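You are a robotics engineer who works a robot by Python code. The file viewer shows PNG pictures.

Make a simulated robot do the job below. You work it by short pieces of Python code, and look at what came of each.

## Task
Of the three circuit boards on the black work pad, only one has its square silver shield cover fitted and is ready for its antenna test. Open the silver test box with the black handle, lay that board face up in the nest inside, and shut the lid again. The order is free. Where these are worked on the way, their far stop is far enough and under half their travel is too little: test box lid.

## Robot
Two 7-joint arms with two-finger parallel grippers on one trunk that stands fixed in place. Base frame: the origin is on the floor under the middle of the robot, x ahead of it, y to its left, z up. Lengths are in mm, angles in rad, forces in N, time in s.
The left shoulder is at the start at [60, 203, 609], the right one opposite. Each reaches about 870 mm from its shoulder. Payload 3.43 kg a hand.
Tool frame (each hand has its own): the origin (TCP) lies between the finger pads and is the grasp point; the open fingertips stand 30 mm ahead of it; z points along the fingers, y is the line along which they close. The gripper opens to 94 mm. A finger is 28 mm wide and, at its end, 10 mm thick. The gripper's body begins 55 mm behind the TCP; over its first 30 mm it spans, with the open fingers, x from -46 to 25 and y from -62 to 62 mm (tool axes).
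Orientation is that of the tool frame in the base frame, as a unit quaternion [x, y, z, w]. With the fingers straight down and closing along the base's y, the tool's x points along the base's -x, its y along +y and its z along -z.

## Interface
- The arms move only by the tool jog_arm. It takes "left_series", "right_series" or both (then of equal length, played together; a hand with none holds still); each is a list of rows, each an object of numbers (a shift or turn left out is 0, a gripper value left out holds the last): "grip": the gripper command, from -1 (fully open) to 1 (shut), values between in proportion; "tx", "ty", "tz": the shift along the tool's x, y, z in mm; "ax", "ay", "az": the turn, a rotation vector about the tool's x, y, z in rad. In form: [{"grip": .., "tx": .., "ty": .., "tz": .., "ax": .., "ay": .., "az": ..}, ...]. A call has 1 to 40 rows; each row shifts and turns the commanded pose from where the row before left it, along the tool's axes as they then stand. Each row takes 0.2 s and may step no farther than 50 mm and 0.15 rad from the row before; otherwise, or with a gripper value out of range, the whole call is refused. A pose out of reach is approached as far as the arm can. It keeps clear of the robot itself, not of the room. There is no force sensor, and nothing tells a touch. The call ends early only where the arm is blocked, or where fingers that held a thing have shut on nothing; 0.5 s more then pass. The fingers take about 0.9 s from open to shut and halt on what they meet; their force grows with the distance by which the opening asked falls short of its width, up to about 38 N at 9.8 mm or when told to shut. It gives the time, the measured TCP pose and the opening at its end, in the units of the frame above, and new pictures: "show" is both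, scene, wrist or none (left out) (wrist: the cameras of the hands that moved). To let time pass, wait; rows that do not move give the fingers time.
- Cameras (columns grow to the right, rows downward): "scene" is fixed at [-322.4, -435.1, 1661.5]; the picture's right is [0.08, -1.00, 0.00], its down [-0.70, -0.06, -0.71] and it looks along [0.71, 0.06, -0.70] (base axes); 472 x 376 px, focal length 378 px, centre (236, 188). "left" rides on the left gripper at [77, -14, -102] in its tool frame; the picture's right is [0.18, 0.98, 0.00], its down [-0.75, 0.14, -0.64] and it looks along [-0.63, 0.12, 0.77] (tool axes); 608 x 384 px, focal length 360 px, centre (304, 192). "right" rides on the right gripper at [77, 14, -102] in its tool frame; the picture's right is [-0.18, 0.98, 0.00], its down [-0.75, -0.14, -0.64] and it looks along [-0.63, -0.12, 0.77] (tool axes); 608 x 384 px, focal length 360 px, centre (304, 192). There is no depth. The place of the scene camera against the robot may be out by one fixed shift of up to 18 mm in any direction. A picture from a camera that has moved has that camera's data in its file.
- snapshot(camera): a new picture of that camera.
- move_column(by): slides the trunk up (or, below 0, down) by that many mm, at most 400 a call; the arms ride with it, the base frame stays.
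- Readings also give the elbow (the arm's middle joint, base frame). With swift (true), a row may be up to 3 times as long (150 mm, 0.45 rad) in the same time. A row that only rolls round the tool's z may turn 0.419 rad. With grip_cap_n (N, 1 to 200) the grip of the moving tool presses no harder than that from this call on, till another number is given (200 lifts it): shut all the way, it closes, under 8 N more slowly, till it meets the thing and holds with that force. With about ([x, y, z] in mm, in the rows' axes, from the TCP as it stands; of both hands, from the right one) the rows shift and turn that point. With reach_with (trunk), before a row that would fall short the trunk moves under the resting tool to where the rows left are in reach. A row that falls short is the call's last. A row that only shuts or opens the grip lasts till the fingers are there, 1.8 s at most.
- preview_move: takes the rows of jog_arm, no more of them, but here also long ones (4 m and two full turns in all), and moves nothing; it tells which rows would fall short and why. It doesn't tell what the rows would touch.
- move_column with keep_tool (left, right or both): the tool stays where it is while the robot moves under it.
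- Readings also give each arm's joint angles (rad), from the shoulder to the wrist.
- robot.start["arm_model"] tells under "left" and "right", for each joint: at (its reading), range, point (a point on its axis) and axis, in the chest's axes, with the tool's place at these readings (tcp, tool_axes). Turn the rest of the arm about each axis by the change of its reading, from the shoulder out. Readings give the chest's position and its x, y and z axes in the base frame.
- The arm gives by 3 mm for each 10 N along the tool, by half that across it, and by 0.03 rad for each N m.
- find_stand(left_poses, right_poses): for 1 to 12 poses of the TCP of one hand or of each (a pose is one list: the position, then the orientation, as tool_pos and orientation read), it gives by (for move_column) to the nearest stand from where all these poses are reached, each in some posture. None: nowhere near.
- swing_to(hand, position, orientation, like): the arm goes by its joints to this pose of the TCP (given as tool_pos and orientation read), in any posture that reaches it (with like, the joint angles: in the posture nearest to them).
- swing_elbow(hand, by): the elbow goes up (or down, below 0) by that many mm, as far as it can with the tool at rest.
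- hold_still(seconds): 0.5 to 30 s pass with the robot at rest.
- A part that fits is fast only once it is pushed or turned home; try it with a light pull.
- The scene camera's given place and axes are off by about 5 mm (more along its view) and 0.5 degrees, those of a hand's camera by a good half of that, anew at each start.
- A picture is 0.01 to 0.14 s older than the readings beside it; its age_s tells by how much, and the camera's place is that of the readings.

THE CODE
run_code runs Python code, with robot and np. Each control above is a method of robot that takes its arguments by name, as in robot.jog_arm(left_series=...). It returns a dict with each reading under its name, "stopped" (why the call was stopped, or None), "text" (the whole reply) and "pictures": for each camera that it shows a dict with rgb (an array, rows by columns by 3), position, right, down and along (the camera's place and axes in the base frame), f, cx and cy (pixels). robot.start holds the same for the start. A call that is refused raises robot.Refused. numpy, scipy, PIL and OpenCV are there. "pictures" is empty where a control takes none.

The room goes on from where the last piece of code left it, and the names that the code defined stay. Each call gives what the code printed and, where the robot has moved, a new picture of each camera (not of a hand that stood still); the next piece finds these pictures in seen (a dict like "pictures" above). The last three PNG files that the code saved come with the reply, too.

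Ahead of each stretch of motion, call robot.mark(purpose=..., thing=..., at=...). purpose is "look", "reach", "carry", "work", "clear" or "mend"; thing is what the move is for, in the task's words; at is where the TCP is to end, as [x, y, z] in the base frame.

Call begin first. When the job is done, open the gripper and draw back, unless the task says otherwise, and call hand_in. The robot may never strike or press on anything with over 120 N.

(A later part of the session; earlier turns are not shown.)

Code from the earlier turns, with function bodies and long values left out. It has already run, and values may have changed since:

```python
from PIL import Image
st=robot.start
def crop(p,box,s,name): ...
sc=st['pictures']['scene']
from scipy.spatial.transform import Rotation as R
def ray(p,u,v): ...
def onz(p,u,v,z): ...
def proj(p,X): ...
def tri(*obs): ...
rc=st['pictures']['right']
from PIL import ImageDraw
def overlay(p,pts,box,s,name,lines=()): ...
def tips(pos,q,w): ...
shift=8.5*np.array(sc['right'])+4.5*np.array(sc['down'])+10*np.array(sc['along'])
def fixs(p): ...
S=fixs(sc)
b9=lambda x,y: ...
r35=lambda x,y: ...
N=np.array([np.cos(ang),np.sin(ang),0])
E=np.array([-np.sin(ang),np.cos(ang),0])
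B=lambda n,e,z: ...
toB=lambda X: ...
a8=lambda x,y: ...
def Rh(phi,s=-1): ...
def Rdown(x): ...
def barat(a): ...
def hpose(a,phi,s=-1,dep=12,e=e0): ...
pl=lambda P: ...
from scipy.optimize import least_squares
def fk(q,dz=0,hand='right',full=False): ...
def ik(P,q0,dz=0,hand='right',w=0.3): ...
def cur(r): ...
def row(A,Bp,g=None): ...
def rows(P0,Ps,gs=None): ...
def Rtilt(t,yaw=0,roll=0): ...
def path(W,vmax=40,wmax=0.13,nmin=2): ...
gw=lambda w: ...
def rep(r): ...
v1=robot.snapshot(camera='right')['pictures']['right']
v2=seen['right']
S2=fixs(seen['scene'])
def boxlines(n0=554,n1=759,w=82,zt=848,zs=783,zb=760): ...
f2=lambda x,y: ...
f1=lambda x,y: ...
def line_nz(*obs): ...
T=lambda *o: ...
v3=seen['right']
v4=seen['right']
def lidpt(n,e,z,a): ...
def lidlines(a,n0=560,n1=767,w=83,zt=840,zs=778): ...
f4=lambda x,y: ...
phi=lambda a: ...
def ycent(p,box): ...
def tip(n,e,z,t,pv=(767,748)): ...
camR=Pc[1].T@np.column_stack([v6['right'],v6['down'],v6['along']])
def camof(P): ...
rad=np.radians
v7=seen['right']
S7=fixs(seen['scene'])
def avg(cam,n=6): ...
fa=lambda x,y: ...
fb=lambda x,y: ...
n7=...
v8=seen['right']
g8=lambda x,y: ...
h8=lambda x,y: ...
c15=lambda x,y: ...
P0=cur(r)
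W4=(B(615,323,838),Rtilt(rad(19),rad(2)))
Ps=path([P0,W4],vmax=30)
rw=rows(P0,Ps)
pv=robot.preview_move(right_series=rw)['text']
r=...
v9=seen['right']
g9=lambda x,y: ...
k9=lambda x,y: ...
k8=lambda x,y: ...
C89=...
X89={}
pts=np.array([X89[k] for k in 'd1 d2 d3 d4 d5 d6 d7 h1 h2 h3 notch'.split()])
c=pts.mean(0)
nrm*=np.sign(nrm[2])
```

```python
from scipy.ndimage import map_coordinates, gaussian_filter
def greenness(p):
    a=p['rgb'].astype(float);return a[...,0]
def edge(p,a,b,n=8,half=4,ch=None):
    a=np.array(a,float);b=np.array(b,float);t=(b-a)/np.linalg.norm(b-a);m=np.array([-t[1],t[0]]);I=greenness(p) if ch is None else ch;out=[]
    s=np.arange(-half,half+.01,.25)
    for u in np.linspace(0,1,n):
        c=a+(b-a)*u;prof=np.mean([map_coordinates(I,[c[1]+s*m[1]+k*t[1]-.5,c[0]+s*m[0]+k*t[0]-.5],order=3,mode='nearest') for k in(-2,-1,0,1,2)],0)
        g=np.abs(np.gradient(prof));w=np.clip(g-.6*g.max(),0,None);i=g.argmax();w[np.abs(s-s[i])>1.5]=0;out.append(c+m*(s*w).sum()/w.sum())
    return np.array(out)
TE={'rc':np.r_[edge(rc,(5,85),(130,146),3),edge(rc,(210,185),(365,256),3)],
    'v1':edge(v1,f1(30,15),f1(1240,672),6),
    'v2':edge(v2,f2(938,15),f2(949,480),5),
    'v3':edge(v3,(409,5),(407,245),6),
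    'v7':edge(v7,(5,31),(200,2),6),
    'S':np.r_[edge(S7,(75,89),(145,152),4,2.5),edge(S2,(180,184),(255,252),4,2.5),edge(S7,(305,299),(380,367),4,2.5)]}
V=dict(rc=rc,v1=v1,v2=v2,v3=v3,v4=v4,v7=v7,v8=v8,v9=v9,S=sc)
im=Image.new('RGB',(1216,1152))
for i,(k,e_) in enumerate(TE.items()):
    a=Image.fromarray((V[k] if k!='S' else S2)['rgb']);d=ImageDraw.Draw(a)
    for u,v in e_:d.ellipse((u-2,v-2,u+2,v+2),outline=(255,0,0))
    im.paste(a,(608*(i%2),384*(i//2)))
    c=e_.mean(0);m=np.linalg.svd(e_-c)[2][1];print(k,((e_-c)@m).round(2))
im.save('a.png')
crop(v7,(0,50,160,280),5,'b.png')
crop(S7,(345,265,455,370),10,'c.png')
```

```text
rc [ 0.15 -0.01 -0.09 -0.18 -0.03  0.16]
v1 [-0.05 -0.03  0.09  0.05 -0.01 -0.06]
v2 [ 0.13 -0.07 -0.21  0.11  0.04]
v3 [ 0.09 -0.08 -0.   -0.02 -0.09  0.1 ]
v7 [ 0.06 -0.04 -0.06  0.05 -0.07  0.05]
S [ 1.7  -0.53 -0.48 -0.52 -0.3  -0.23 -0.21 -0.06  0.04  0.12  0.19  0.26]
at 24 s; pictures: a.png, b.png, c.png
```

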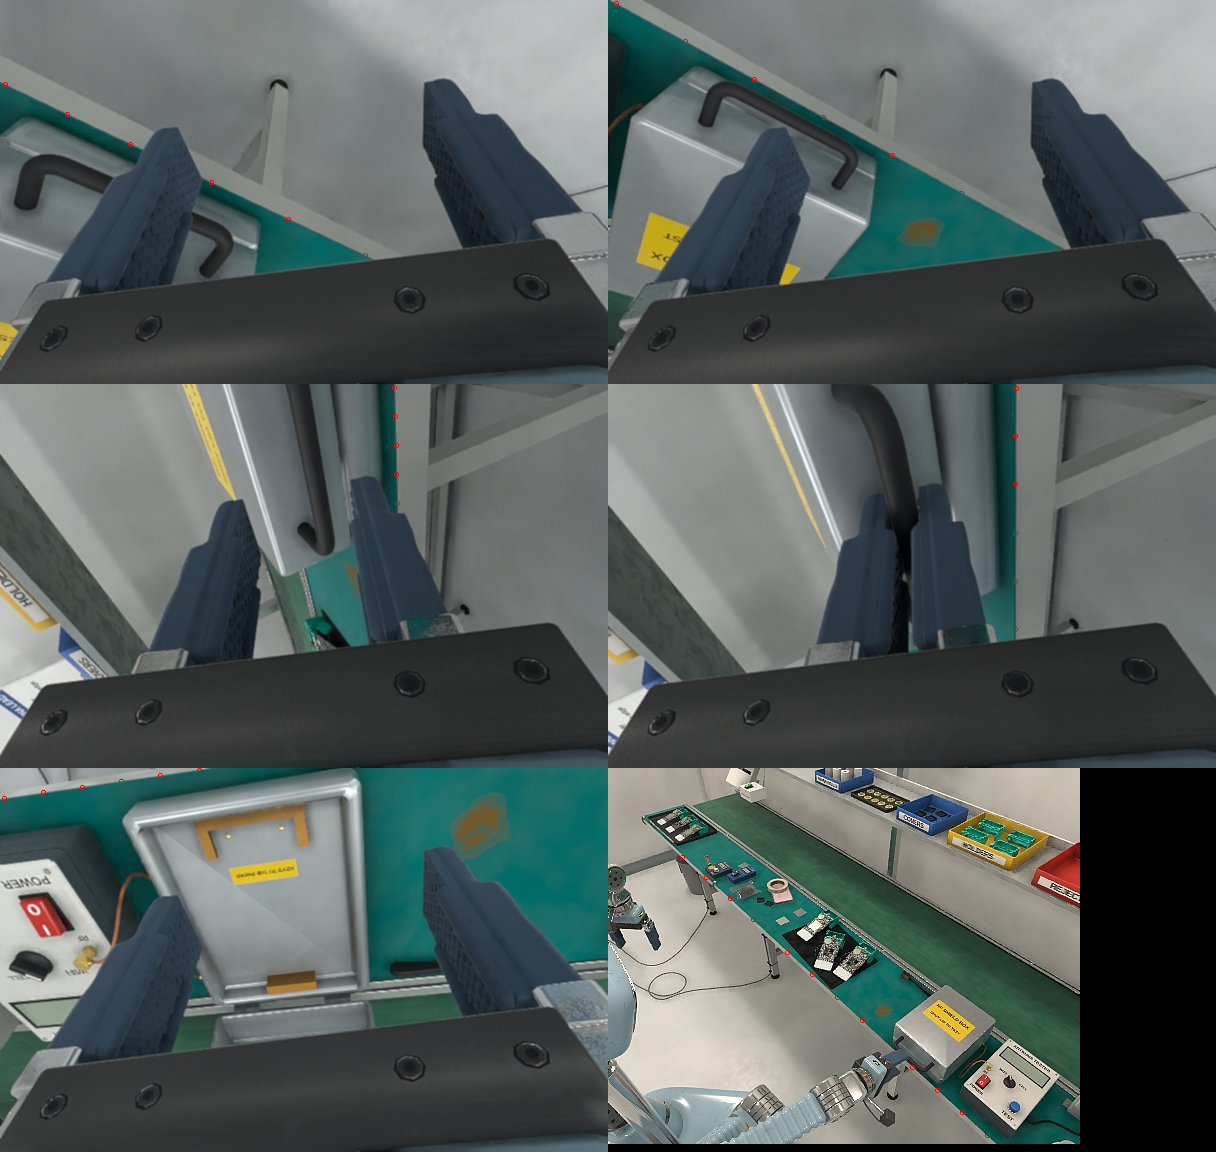

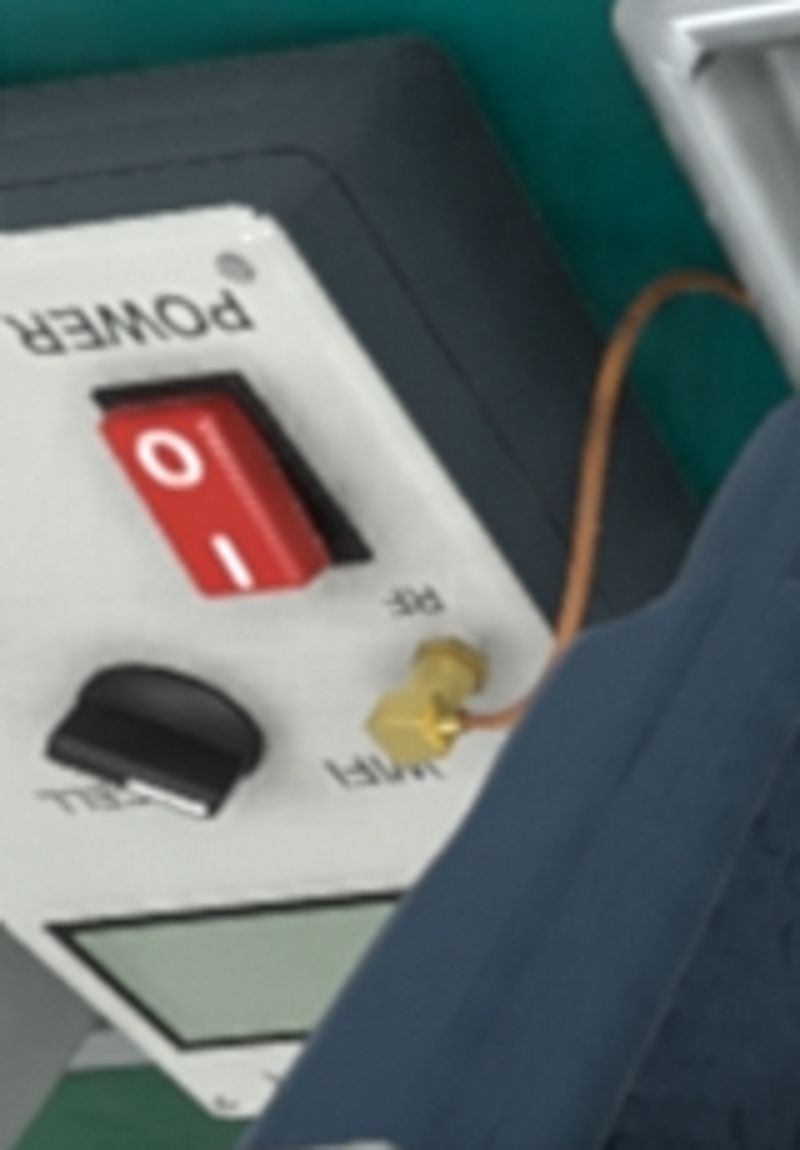

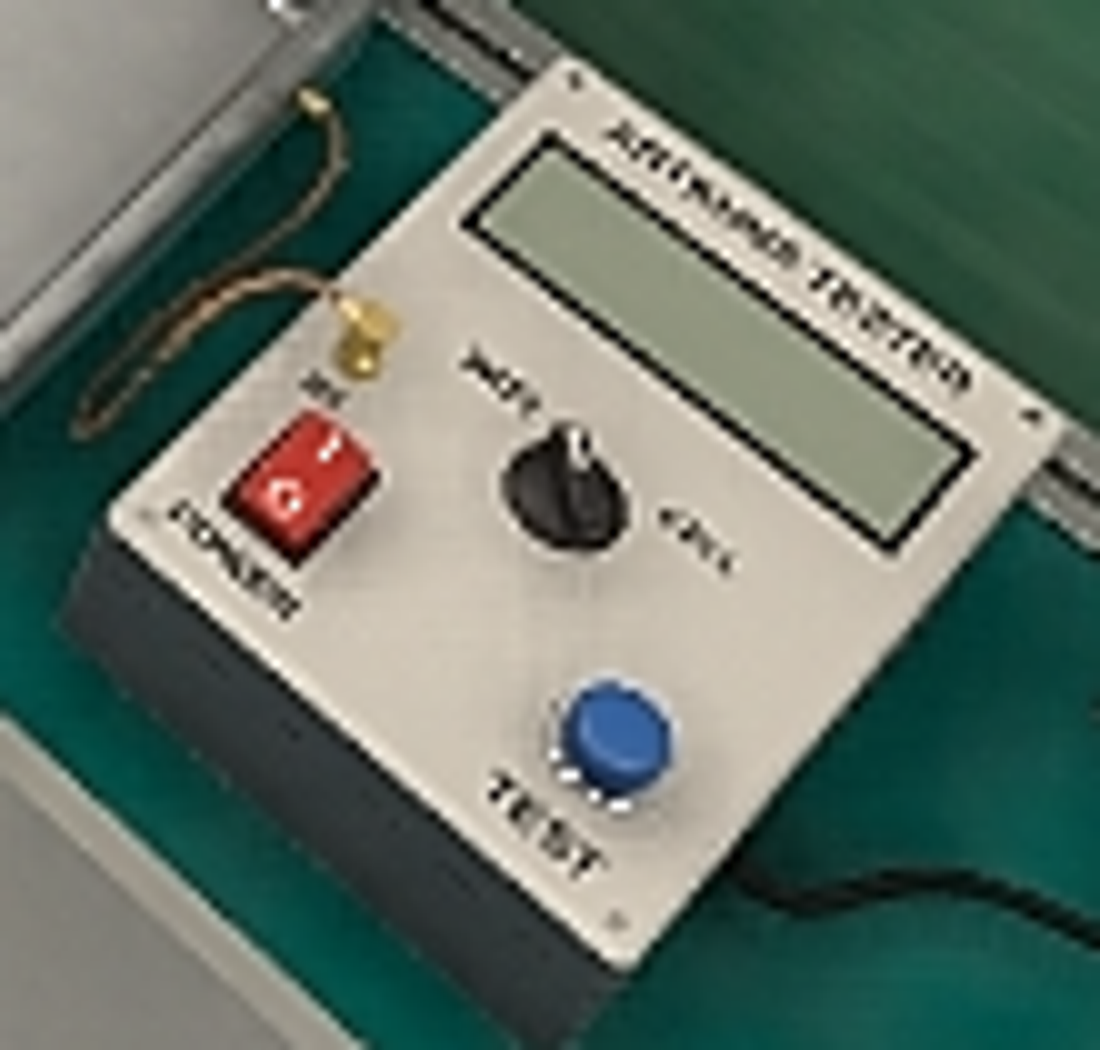

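```python
TE['S']=TE['S'][1:]
FE={'v9':np.r_[edge(v9,(200,218),(285,209),4,2.5),edge(v9,(374,199.5),(432,193),3,2.5),edge(v9,(565,177),(603,173),2,2.5)],
    'v8':np.r_[edge(v8,(40,231),(72,230),2,2.5),edge(v8,(212,225),(358,219.5),4,2.5)],
    'v7':np.r_[edge(v7,(373,214),(438,208),3,2.5)],
    'v4':edge(v4,f4(1042,350),f4(935,780),5,2.5),
    'S':np.r_[edge(S2,c15(625,20),c15(820,168),3,1.5),edge(S2,(160+620/8,125+262/8),(160+730/8,125+345/8),2,1.5),edge(S2,(160+900/8,125+473/8),(160+1030/8,125+570/8),2,1.5)]}
t5=lambda x,y:(x/5,50+y/5);t10=lambda x,y:(345+x/10,265+y/10);s65=lambda x,y:(275+x/6.5,140+y/6.5)
O={k:[('v8',a,.4),('v9',b,.4)] for k,(a,b) in C89.items()}
O['hL']=[('v8',C89['hL'][0],1.2),('v9',C89['hL'][1],1.2)];del O['c1b']
for k,q in dict(coin=c15(796,282),sNR=c15(697,485),sFR=c15(812,400),sFL=c15(725,333),hR=c15(1065,272),c1=c15(325,350),c2=c15(378,215),orange2=a8(497,497)).items():O[k].append(('S',q,.5))
O['coin2']=[('v8',h8(765,722),.5),('S',c15(897,645),.4)]
O['orange3']=[('v8',(96.5,148),.8),('S',a8(678,586),.5)]
O['coin3']=[('v9',(28,221),1.),('S',a8(713,467),.5)]
O['c1n']=[('v8',k8(590,340),.5),('S',c15(193,413),.5)]
O['stain']=[('v1',f1(1095,812),1.5),('S',b9(48,335),1),('v7',(479,58),2),('v2',f2(772,765),2)]
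O['rootp']=[('v2',f2(580,585),1.5),('v1',f1(803,645),1.5),('rc',r35(723,808),1.5),('S',b9(222,580),.7)]
O['rootm']=[('v1',f1(342,425),1.5),('rc',r35(90,572),1.5),('S',b9(492,815),.7)]
O['lnm']=[('v1',f1(147,743),.5),('S',b9(730,625),.4)];O['lnp']=[('v1',f1(675,940),.5),('S',b9(400,357),.4),('v2',f2(303,468),1),('v3',(217.5,165),1)]
O['lfm']=[('v1',f1(98,917),.5),('S',b9(878,487),.4)];O['lfp']=[('v2',f2(230,378),1),('S',b9(552,236),.4)]
O['foot']=[('rc',(279,86),1.5),('v1',f1(982,265),1.5),('S',(284.5,327),1),('v2',(464,226),2)]
O['tO']=[('v7',t5(170,459),.4),('S',t10(283,497),.4)];O['tI']=[('v7',t5(232,561),.4),('S',t10(331,446),.4)]
O['ts']=[('v7',t5(236,268),.4),('S',t10(148,515),.5)];O['td1']=[('v7',t5(46,926),.6),('S',t10(893,558),.5)];O['td2']=[('v7',t5(182,1051),.6),('S',t10(979,455),.5)];O['ts2']=[('v7',t5(226,1103),.6),('S',t10(1032,415),.5)]
O['nlab']=[('v7',ycent(v7,(225,88,303,120)),.5),('S',ycent(S7,(311,263,338,288)),.25)]
for k,q in dict(pinL=s65(224,910),pinR=s65(303,978),stopLb=s65(447,690),stopRb=s65(545,766)).items():O[k]=[('v7',n7[k],.4),('S',q,.5)]
FIX=[]  # fingertip centres in the scene picture at the start
for pos,q,obs in((st['right_tool_pos'],st['right_orientation'],((1,(225+17.3,250+49.6)),(-1,(225+61.7,250+52.8)))),(st['left_tool_pos'],st['left_orientation'],((1,(23.8,201.0)),(-1,(57.8,202.9))))):
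    for s,uv in obs:FIX.append((np.array(pos)+R.from_quat(q).as_matrix()@np.array([13.5,s*53.5,29.5]),uv))
TIP=[((14,-1),(178,127.5)),((-14,-1),(202,180)),((14,1),(424.5,82.5)),((-14,1),(423,145.5))]
def adj(p,d,mount=None):
    M=np.column_stack([p['right'],p['down'],p['along']]);o=np.array(p['position'],float)
    if mount is not None:o=o+M@mount[:3];M=M@R.from_rotvec(mount[3:]/1e3).as_matrix()
    o=o+d[:3];M=R.from_rotvec(d[3:]/1e3).as_matrix()@M
    q=dict(p);q.update(position=o,right=M[:,0],down=M[:,1],along=M[:,2]);return q
camT0=np.array([77.2,14.3,-101.7])
def solve(O,LN,V,sp=1.0,sr=2.5):
    hv=[k for k in V if k!='S'];keys=list(O)
    X0=[tri(*[((V[v] if v!='S' else S),*uv) for v,uv,s in O[k]])[0] for k in keys]
    x0=np.r_[np.zeros(6),shift,0,0,0,0,548,790,752,49.5,np.zeros(6*len(hv)),np.ravel(X0)]
    def un(x):
        C={k:adj(V[k],x[17+6*i:23+6*i],x[:6]) for i,k in enumerate(hv)};C['S']=adj(sc,x[6:12]);return C,dict(zip(keys,x[17+6*len(hv):].reshape(-1,3)))
    def f(x):
        C,X=un(x);res=[x[:3]/1.8,x[3:6]/3,x[6:9]/11,x[9:12]/6,(x[17:17+6*len(hv)].reshape(-1,6)/[sp,sp,sp,sr,sr,sr]).ravel()]
        for k in keys:
            for v,uv,s in O[k]:res.append((proj(C[v],X[k])-uv)/s)
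        for Xf,uv in FIX:res.append((proj(C['S'],Xf)-uv)/.6)
        ct=adj(dict(position=camT0,right=camR[:,0],down=camR[:,1],along=camR[:,2],f=359.5,cx=304,cy=192),np.zeros(6),x[:6])
        for (xx,s),uv in TIP:res.append((proj(ct,[xx,s*x[16],30])-uv)/2.0)
        for L,n in zip(LN,x[13:15]):
            for v,pts in L.items():
                c=C[v];m=np.cross(B(n,0,x[15])-c['position'],E+N*x[12]/1e3);m/=np.linalg.norm(m)
                res.append(np.array([ray(c,*q)[1]@m for q in pts])*c['f']/.6)
        res.append([(X['stain'][2]-x[15])/.5,(X['c1'][2]-X['c2'][2])/.3,(X['c1'][2]-X['c1n'][2])/.3,(X['c1'][2]-x[15]-3)/1.,(X['lnm'][2]-X['lnp'][2])/.3,(X['lnm'][2]-X['lfp'][2])/.3,(X['lnm'][2]-X['lfm'][2])/.3,(X['rootp'][2]-X['rootm'][2])/.3,(X['nlab'][2]-X['stopLb'][2])/.5,(X['nlab'][2]-X['stopRb'][2])/.5])
        return np.concatenate(res)
    s=least_squares(f,x0,loss='soft_l1',f_scale=1.5,max_nfev=30);sd=np.sqrt(np.diag(np.linalg.pinv(s.jac.T@s.jac)))
    print('cost',round(2*s.cost),'dof',len(s.fun)-len(x0));print('mount',s.x[:6].round(1),sd[:6].round(1),'scene',s.x[6:12].round(1),shift.round(1));print('bench',s.x[12:17].round(1),sd[12:17].round(1))
    for i,k in enumerate(hv):print(k,s.x[17+6*i:23+6*i].round(1))
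    return (*un(s.x),s.x)
CA,XA,xa=solve(O,(TE,FE),V)
for k,X in XA.items():print(k,toB(X))
```

```text
cost 275 dof 170
mount [ 0.4 -1.7  4.5 -1.5 -1.5  4.6] [0.6 0.6 1.2 2.4 2.2 1.9] scene [ 2.2 -4.2 -5.5 -1.5  0.8 -4.6] [  4.6  -8.2 -10.2]
bench [  5.9 548.7 792.3 750.   48.3] [2.1 1.  1.7 1.2 0.6]
rc [ 0.  -0.3 -0.  -0.1 -0.2 -0.6]
v1 [-0.2 -0.3  0.8 -0.4 -1.2 -1.4]
v2 [ 0.7 -0.7  0.3 -0.3 -0.5  1.4]
v3 [ 1.   1.1  0.4 -0.3 -0.2  2.5]
v4 [-0.   0.  -0.  -0.   0.2  0.2]
v7 [-0.5  0.1  0.2  0.3  0.4 -1.8]
v8 [ 0.2 -0.9 -0.6  0.6  1.1 -1.1]
v9 [-0.1  0.8 -0.5  1.5  0.7  0.1]
d1 [638.6 299.7 755.3]
d2 [649.9 300.2 757.5]
d3 [656.9 300.5 759.3]
d4 [634.3 314.1 754.5]
d5 [641.7 314.3 756.3]
d6 [648.9 314.4 757.8]
d7 [655.8 314.6 759.5]
h1 [663.7 297.3 760.2]
h2 [695.7 296.2 767.3]
h3 [727.  296.5 773.7]
gold [704.7 296.3 769.3]
notch [686.6 292.7 764.6]
sNR [676.7 304.4 766. ]
sFR [712.1 305.5 774.8]
sFL [711.8 341.7 774.1]
coin [733.2 338.4 780.8]
cam [757.4 325.1 788.1]
hR [785.7 295.9 780.7]
hL [783.6 361.  782.9]
c1 [650.2 424.4 752.3]
c2 [691.  459.6 752.3]
orange2 [639.3 171.4 767. ]
coin2 [668.4 219.  781.1]
orange3 [663.3  84.7 766.6]
coin3 [709.8 115.8 779.7]
c1n [611.5 423.9 752.3]
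stain [620.  -99.3 750. ]
rootp [ 556.2 -225.3  815.5]
rootm [ 556.6 -325.1  815.5]
lnm [ 639.7 -336.3  838.5]
lnp [ 641.3 -216.3  838.5]
lfm [ 709.6 -336.6  838.6]
lfp [ 711.1 -215.3  838.5]
foot [ 437.5 -247.5  801.7]
tO [ 601.4 -432.8  820.9]
tI [ 618.2 -433.2  823.4]
ts [ 579.2 -413.2  811. ]
td1 [ 702.6 -534.5  811.6]
td2 [ 742.9 -534.8  811.6]
ts2 [ 762.  -538.2  811.2]
nlab [ 627.2 -275.5  762.7]
pinL [ 591.5 -254.7  764.2]
pinR [ 592.4 -296.6  764.2]
stopLb [ 750.5 -246.9  762.7]
stopRb [ 752.  -299.   762.7]
at 24 s; pictures: none, as the robot has not moved
```

```python
O['foot']=O['foot'][:3]
CA,XA,xa=solve(O,(TE,FE),V)
for k in 'd1 d4 h1 h2 h3 sNR sFR sFL coin cam hR hL c1 foot nlab pinL pinR stopLb stopRb'.split():print(k,toB(XA[k]))
pts=np.array([XA[k] for k in 'd1 d2 d3 d4 d5 d6 d7 h1 h2 h3 notch'.split()]);cB=pts.mean(0);nB=np.linalg.svd(pts-cB)[2][2];nB*=np.sign(nB[2]);print(toB(nB*1000),((pts-cB)@nB).round(1))
def onplane(p,u,v,c,n):
    o,d=ray(p,u,v);return o+d*((c-o)@n)/(d@n)
OL=dict(frontR=(110,158),frontL=(690,47),R1=(68,215),R2=(150,470),R3=(222,690),R4=(290,880),R5=(350,1055),L1=(753,100),L2=(779,450),L3=(798,545),L4=(826,870))
for k,q in OL.items():print(k,toB(onplane(CA['v9'],*g9(*q),cB,nB)))
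def ortho(p,c,u,v,ur,vr,s,name,grid=10):
    U,W=np.meshgrid(np.arange(ur[0],ur[1],1/s),np.arange(vr[1],vr[0],-1/s));X=c+U[...,None]*u+W[...,None]*v;d=X-p['position'];a=d@p['along']
    mx=(p['cx']+p['f']*(d@p['right'])/a-.5).astype(np.float32);my=(p['cy']+p['f']*(d@p['down'])/a-.5).astype(np.float32)
    import cv2
    im=Image.fromarray(cv2.remap(p['rgb'],mx,my,cv2.INTER_CUBIC));dr=ImageDraw.Draw(im)
    for a in range(int(np.ceil(ur[0]/grid))*grid,ur[1],grid):
        dr.text(((a-ur[0])*s,2),str(a),fill=(255,0,0))
        for b in range(int(np.ceil(vr[0]/grid))*grid,vr[1],grid):
            x,y=(a-ur[0])*s,(vr[1]-b)*s;dr.ellipse((x-1,y-1,x+1,y+1),fill=(255,0,0));dr.text((2,y),str(b),fill=(255,0,0))
    if name:im.save(name)
    return im
PL={k:onplane(CA['v9'],*g9(*q),cB,nB) for k,q in OL.items()}
aB=PL['R5']-PL['R1']+PL['L4']-PL['L1'];aB/=np.linalg.norm(aB);rB=np.cross(aB,nB)
oB=np.mean([PL[k] for k in('R1','R2','L1','L2')],0);oB=oB+aB*(((PL['frontR']+PL['frontL'])/2-oB)@aB)
print('origin',toB(oB),'axis',toB(aB*1000),'right',toB(rB*1000))
inB=lambda X:np.round([(X-oB)@rB,(X-oB)@aB,(X-oB)@nB],1)
for k in PL:print(k,inB(PL[k]))
for k in 'sNR sFR sFL coin cam hR hL'.split():print(k,inB(XA[k]))
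im=Image.new('RGB',(1200,1140))
for i,k in enumerate(('v8','v9')):im.paste(ortho(CA[k],oB,rB,aB,(-50,50),(-10,180),6,None),(600*i,0))
im.save('a.png')
```

```text
cost 70 dof 168
mount [ 0.4 -1.3  4.4 -0.5 -1.4  4.5] [0.6 0.6 1.2 2.2 2.2 1.9] scene [ 1.9 -4.5 -5.6 -1.7  0.5 -4.2] [  4.6  -8.2 -10.2]
bench [  5.6 549.1 793.  749.5  48.4] [2.1 1.  1.7 1.2 0.6]
rc [-0.2 -0.1  0.1 -0.1 -0.6 -0.7]
v1 [ 0.1 -0.7  0.6 -0.2 -0.9 -1.6]
v2 [ 0.4  0.2  0.7 -0.1 -0.7  1.2]
v3 [ 0.9  1.   0.4 -0.4 -0.1  2.4]
v4 [ 0.1 -0.1  0.1 -0.2 -0.1  0.1]
v7 [-0.3 -0.1 -0.   0.1  0.2 -1.5]
v8 [ 0.2 -0.9 -0.7  0.5  1.1 -1. ]
v9 [-0.   0.9 -0.5  1.7  0.9  0.2]
d1 [638.6 299.8 755.2]
d4 [634.3 314.2 754.3]
h1 [663.7 297.3 760.1]
h2 [695.8 296.3 767.1]
h3 [727.2 296.5 773.5]
sNR [676.8 304.5 765.9]
sFR [712.3 305.6 774.6]
sFL [712.  341.8 773.9]
coin [733.4 338.5 780.6]
cam [757.6 325.2 787.9]
hR [785.9 296.  780.4]
hL [783.9 361.1 782.7]
c1 [650.4 424.8 751.9]
foot [762.4 -97.9  -7.1]
nlab [ 627.7 -275.5  762.4]
pinL [ 592.  -254.7  763.8]
pinR [ 592.8 -296.7  763.9]
stopLb [ 751.  -246.9  762.4]
stopRb [ 752.6 -299.   762.4]
[-205.6  -34.9  978. ] [ 0.2  0.   0.3 -0.3 -0.1 -0.1  0.2 -0.1  0.2  0.  -0.4]
frontR [628.9 296.7 752.9]
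frontL [626.4 345.6 754.1]
R1 [633.3 291.8 753.6]
R2 [659.2 292.2 759.1]
R3 [686.3 292.8 764.8]
R4 [714.5 294.1 770.8]
R5 [745.4 295.2 777.3]
L1 [631.4 350.4 755.3]
L2 [665.3 351.2 762.5]
L3 [676.3 352.7 764.8]
L4 [721.3 354.4 774.3]
origin [627.7 320.7 753.5] axis [977.7  35.7 206.8] right [  42.2 -998.8  -26.8]
frontR [24.   0.2  0. ]
frontL [-24.9  -0.2   0. ]
R1 [29.1  4.6 -0. ]
R2 [29.6 31.  -0. ]
R3 [30.  58.7  0. ]
R4 [29.7 87.5 -0. ]
R5 [ 29.8 119.1  -0. ]
L1 [-29.6   5.1  -0. ]
L2 [-29.2  39.7  -0. ]
L3 [-30.2  51.1  -0. ]
L4 [-30.2  97.    0. ]
sNR [17.9 50.   2.6]
sFR [18.1 86.6  3.9]
sFL [-18.1  87.5   2. ]
coin [-14.1 109.6   4.2]
cam [1.000e-01 1.344e+02 6.800e+00]
hR [ 30.6 159.4  -5.3]
hL [-34.6 160.2  -5. ]
at 24 s; pictures: a.png
```

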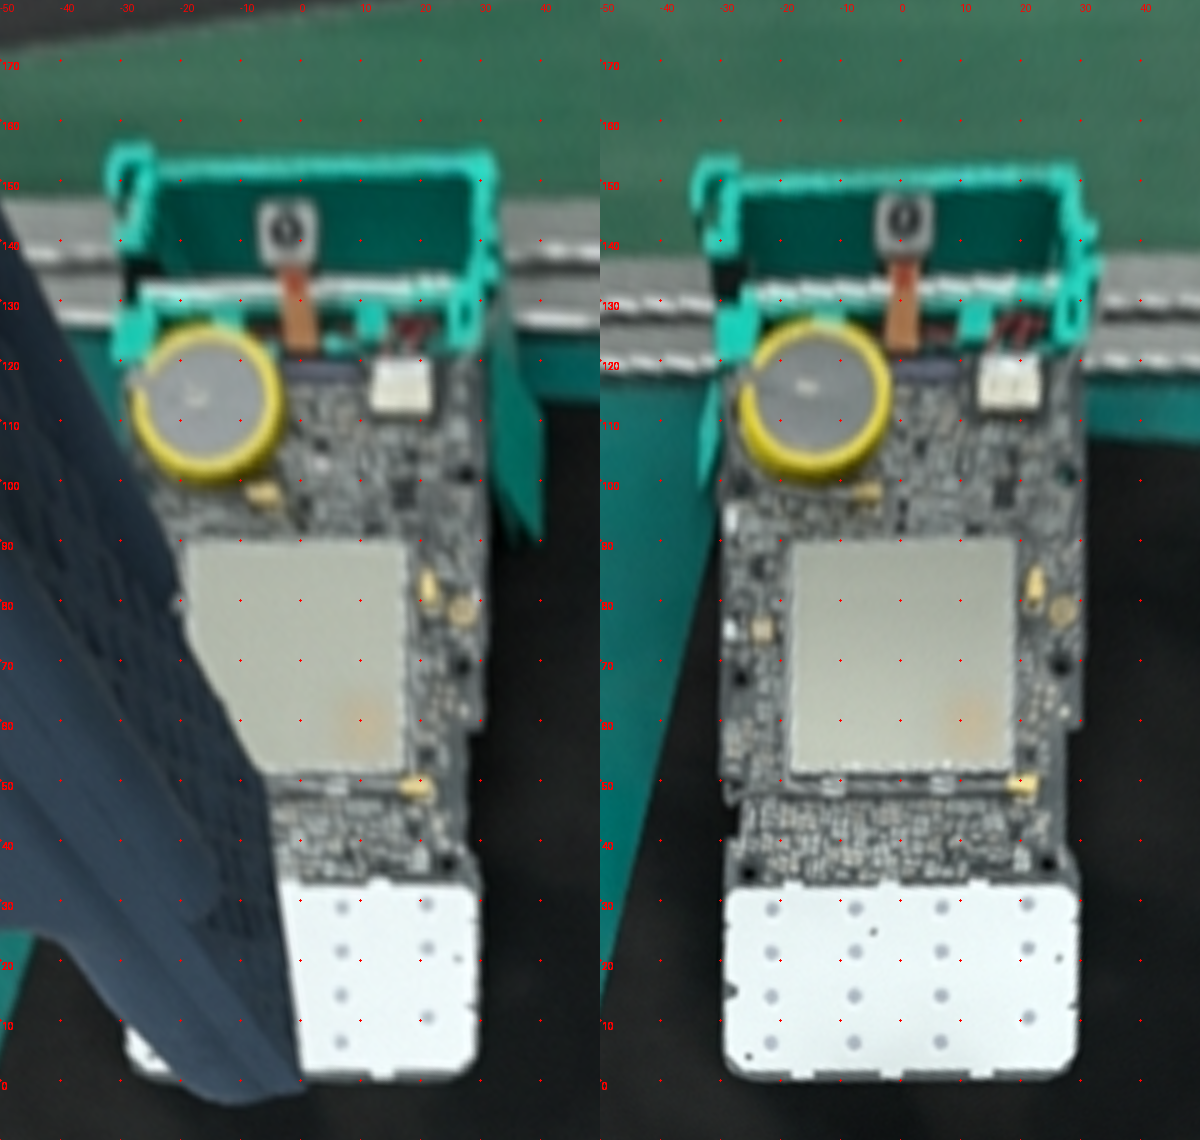

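```python
yawB=np.arctan2(aB@E,aB@N);print(np.degrees(yawB))
P0=cur(r);RG=Rtilt(rad(27),yawB);G=(B(691.5,323.0,789),RG)
Ps=path([P0,(G[0]-26*RG[:,2]-8*N,Rtilt(rad(26),yawB)),G],vmax=20)
gs=np.interp(np.arange(len(Ps)),[0,3],[gw(90),gw(78)]);rw=rows(P0,Ps,gs)
lift=[(G[0]+B(-3,0,12),RG),(G[0]+B(-14,-2,35),RG),(G[0]+B(-40,-25,68),RG),(G[0]+B(-50,-100,80),RG)]
pv=robot.preview_move(right_series=rows(P0,Ps+lift))['text'];print(len(rw),pv,[ik(P,r['right_joint angles'],84)[0][3].round(2) for P in [G]+lift])
if 'every row' in pv:
    robot.mark(purpose='reach',thing='circuit board with the shield cover',at=G[0].tolist())
    r=robot.jog_arm(right_series=rw);rep(r)
```

```text
2.0936508206542417
6 every row is in reach [np.float64(0.59), np.float64(0.53), np.float64(0.48), np.float64(0.7), np.float64(1.08)]
None tcp [693.4 321.4 789.7] z [ 0.452  0.017 -0.892] w 78.8 q [-0.119, 0.871, 0.178, 0.602, -0.85, 1.445, 0.904] chest [2.8, 0.3, 691.7] elbow [406.4  76.7 886.9]
at 26 s; pictures: scene, right
```

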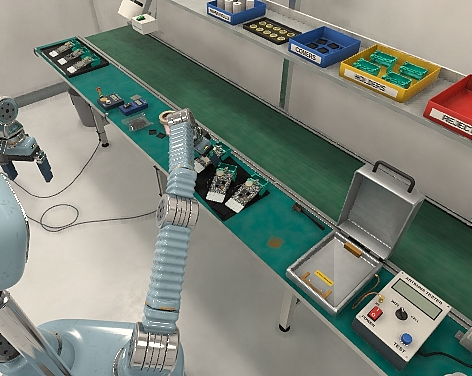

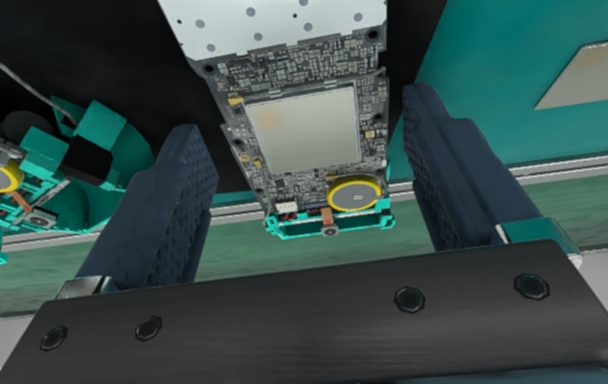

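```python
v10=seen['right'];r10=r
c10=adj(v10,np.zeros(6),xa[:6])
fromB=lambda x,y,z=0:oB+x*rB+y*aB+z*nB
overlay(c10,[XA[k] for k in 'd2 d3 d6 d7 h1 h2 h3 gold sNR sFR sFL coin cam hR hL'.split()],(150,0,450,250),4.4,'a.png',tips(r['right_tool_pos'],r['right_orientation'],81.5)+[[fromB(30,0),fromB(30,120)],[fromB(-30,0),fromB(-30,120)]])
crop(v10,(150,0,450,250),4.4,'b.png')
print(proj(c10,XA['c1']))
```

```text
[673.76446946 -72.56050783]
at 26 s; pictures: a.png, b.png
```

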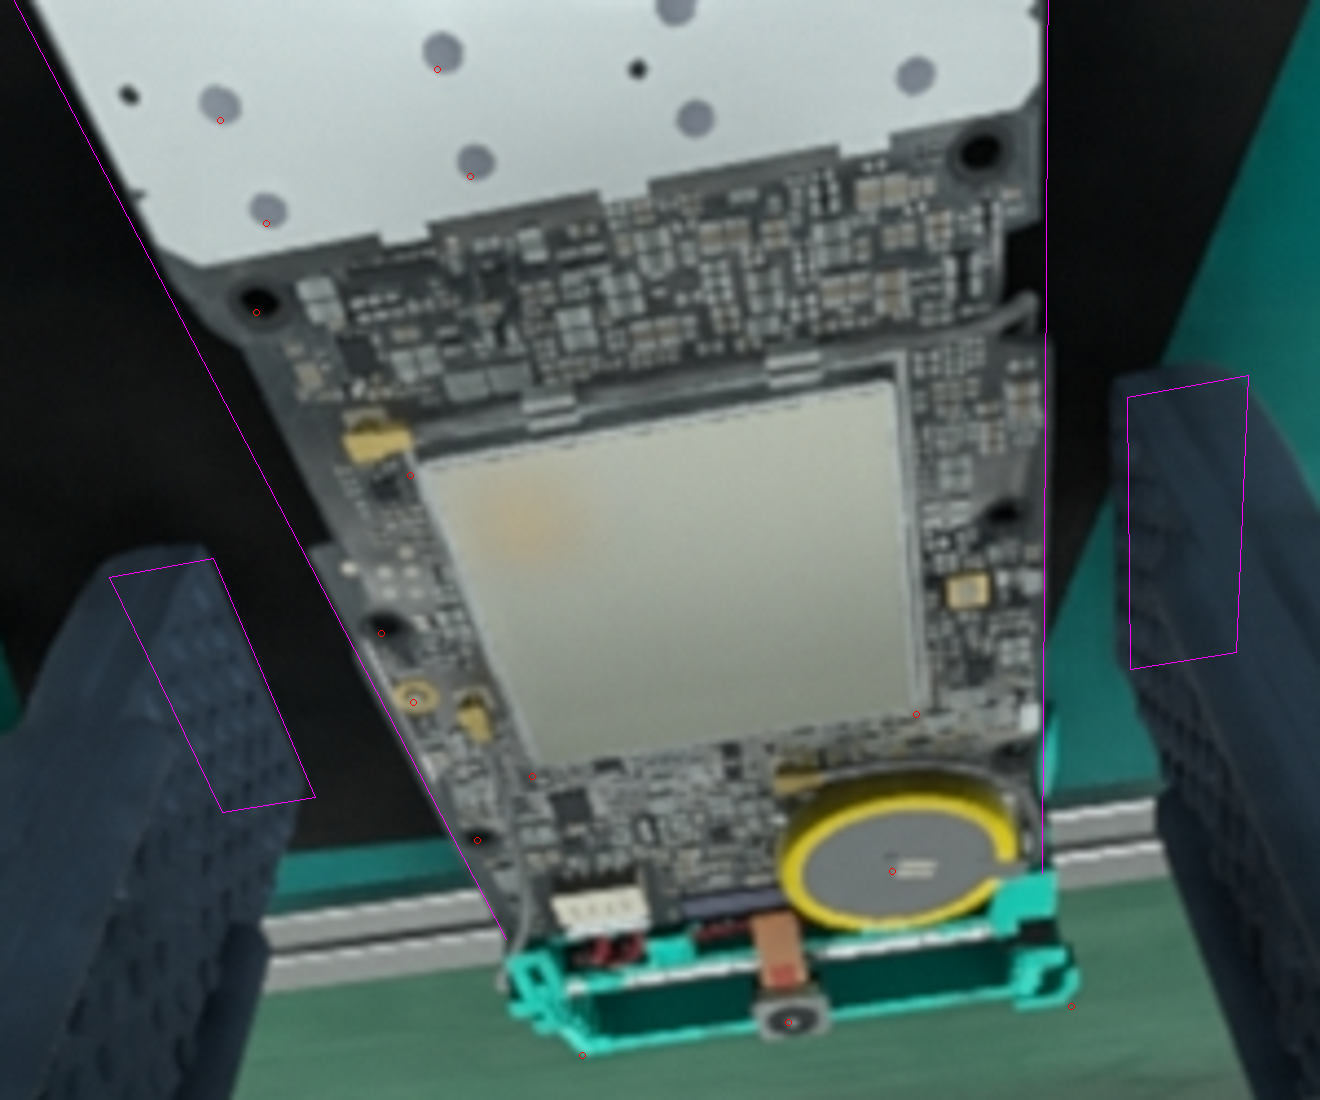

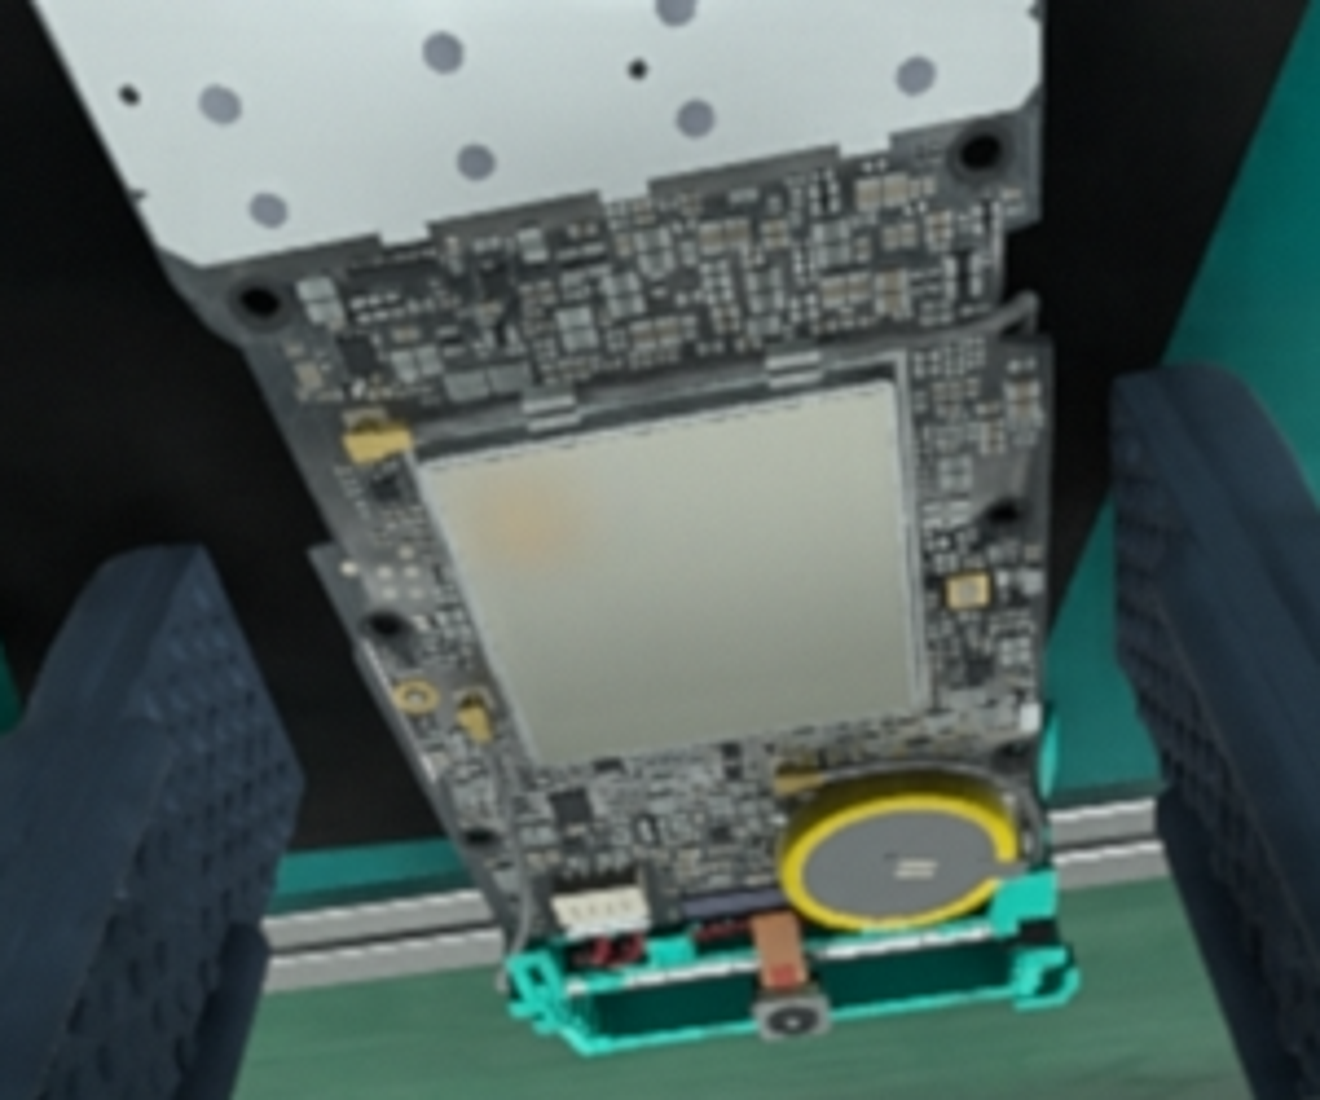

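```python
r=robot.jog_arm(right_series=[dict(ty=1.7,tz=0.7,grip=gw(68)),dict(grip=1)],grip_cap_n=20,show='wrist');rep(r)
v11=r['pictures']['right'];r11=r
if 52<r['right_grip_width']<64:
    P0=cur(r);Ps=[(P0[0]+B(*d),P0[1]) for d in((-0.5,0,4),(-3,0,13),(-9,-1,27),(-19,-6,43),(-26,-13,52))]
    robot.mark(purpose='carry',thing='circuit board with the shield cover',at=Ps[-1][0].tolist())
    r=robot.jog_arm(right_series=rows(P0,Ps));rep(r)
crop(v11,(150,0,450,250),4.4,'b.png')
```

```text
None tcp [693.2 322.8 787.9] z [ 0.448  0.017 -0.894] w 59.5 q [-0.122, 0.887, 0.176, 0.574, -0.848, 1.457, 0.895] chest [2.8, 0.4, 691.7] elbow [407.5  81.3 885.1]
None tcp [667.  310.2 840.1] z [ 0.447  0.017 -0.895] w 59.5 q [-0.176, 0.808, 0.168, 0.576, -0.841, 1.55, 0.883] chest [2.9, 0.4, 691.6] elbow [394.2  68.8 908.5]
at 29 s; pictures: scene, right, b.png
```

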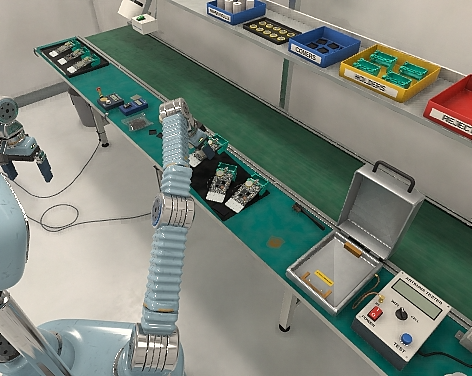

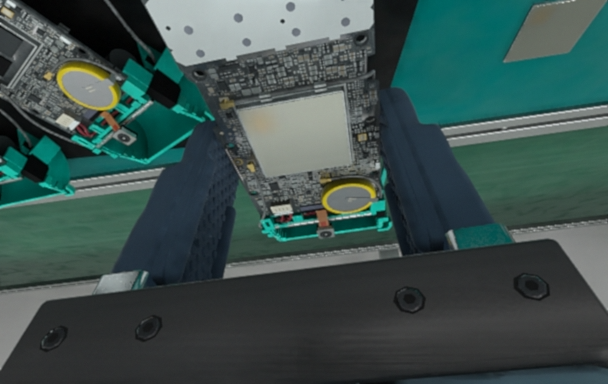

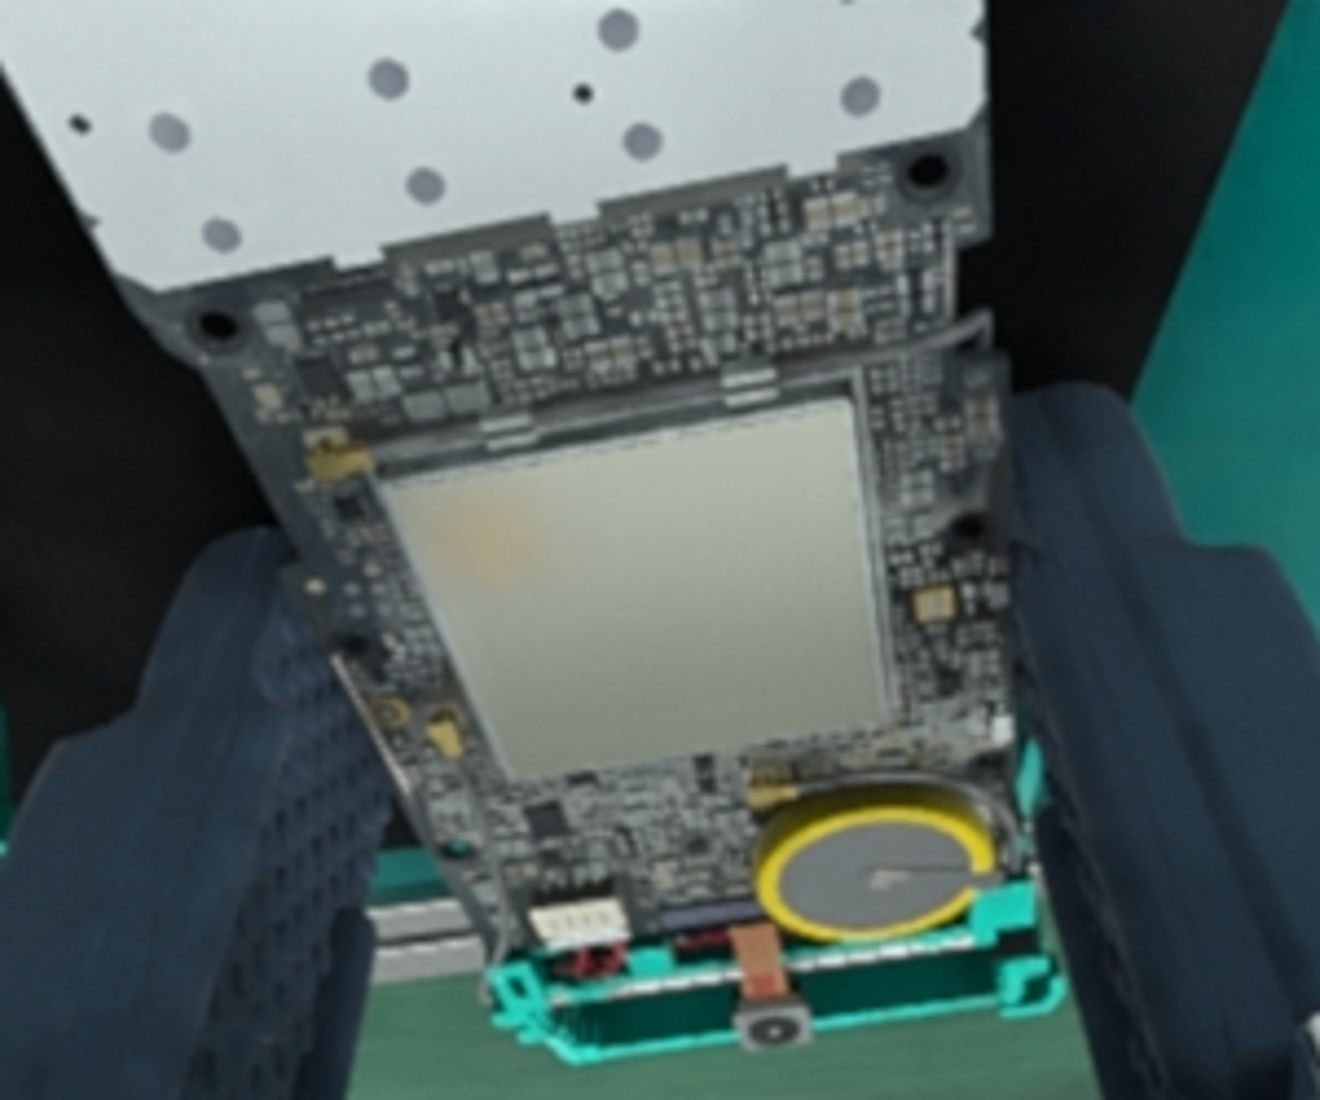

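```python
v12=seen['right'];r12=r
NP={k:onz(CA['v7'],*n7[k],z) for k,z in dict(inR=770,inL=770,tipLo=770,stopRb=762.4,stopLb=762.4).items()}
for k in NP:print(k,toB(NP[k]))
for c in((620,-160,875),(600,-150,875),(590,-160,870),(600,-130,875),(620,-140,865)):
    P=(B(*c),Rtilt(rad(27),rad(1.7)));print(c,{k:proj(camof(P),X).round().tolist() for k,X in NP.items()})
```

```text
inR [ 583.9 -308.8  770. ]
inL [ 582.7 -243.6  770. ]
tipLo [ 606.4 -234.9  770. ]
stopRb [ 752.5 -299.   762.4]
stopLb [ 750.8 -246.9  762.4]
(620, -160, 875) {'inR': [-81.0, -35.0], 'inL': [61.0, -68.0], 'tipLo': [118.0, -18.0], 'stopRb': [152.0, 147.0], 'stopLb': [210.0, 137.0]}
(600, -150, 875) {'inR': [-53.0, 10.0], 'inL': [74.0, -17.0], 'tipLo': [123.0, 22.0], 'stopRb': [153.0, 160.0], 'stopLb': [208.0, 151.0]}
(590, -160, 870) {'inR': [-16.0, 31.0], 'inL': [107.0, 5.0], 'tipLo': [151.0, 41.0], 'stopRb': [169.0, 168.0], 'stopLb': [223.0, 159.0]}
(600, -130, 875) {'inR': [-91.0, 17.0], 'inL': [33.0, -10.0], 'tipLo': [87.0, 29.0], 'stopRb': [132.0, 163.0], 'stopLb': [186.0, 154.0]}
(620, -140, 865) {'inR': [-133.0, -10.0], 'inL': [10.0, -42.0], 'tipLo': [74.0, 6.0], 'stopRb': [129.0, 161.0], 'stopLb': [187.0, 151.0]}
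at 29 s; pictures: none, as the robot has not moved
```

```python
P0=cur(r);RN=Rtilt(rad(27),rad(1.6))
W=[P0,(B(635,255,862),P0[1]),(B(585,-105,868),RN)]
Ps=path(W,vmax=42);rw=rows(P0,Ps)
pv=robot.preview_move(right_series=rw)['text'];print(len(rw),pv)
if 'every row' in pv:
    robot.mark(purpose='carry',thing='circuit board with the shield cover',at=W[-1][0].tolist())
    r=robot.jog_arm(right_series=rw,show='both');rep(r)
    v13=r['pictures']['right'];S13=r['pictures']['scene'];r13=r
    crop(v13,(0,0,220,130),6,'a.png');crop(v13,(0,110,220,240),6,'b.png');crop(S13,(230,190,390,320),8,'c.png')
```

```text
12 every row is in reach
None tcp [ 584.3 -105.9  867.1] z [ 0.458  0.011 -0.889] w 59.5 q [0.208, -0.353, -0.105, 1.799, -0.576, 1.147, 0.464] chest [2.4, -0.2, 692.3] elbow [ 198.4 -231.1 1014. ]
at 32 s; pictures: scene, right, a.png, b.png, c.png
```

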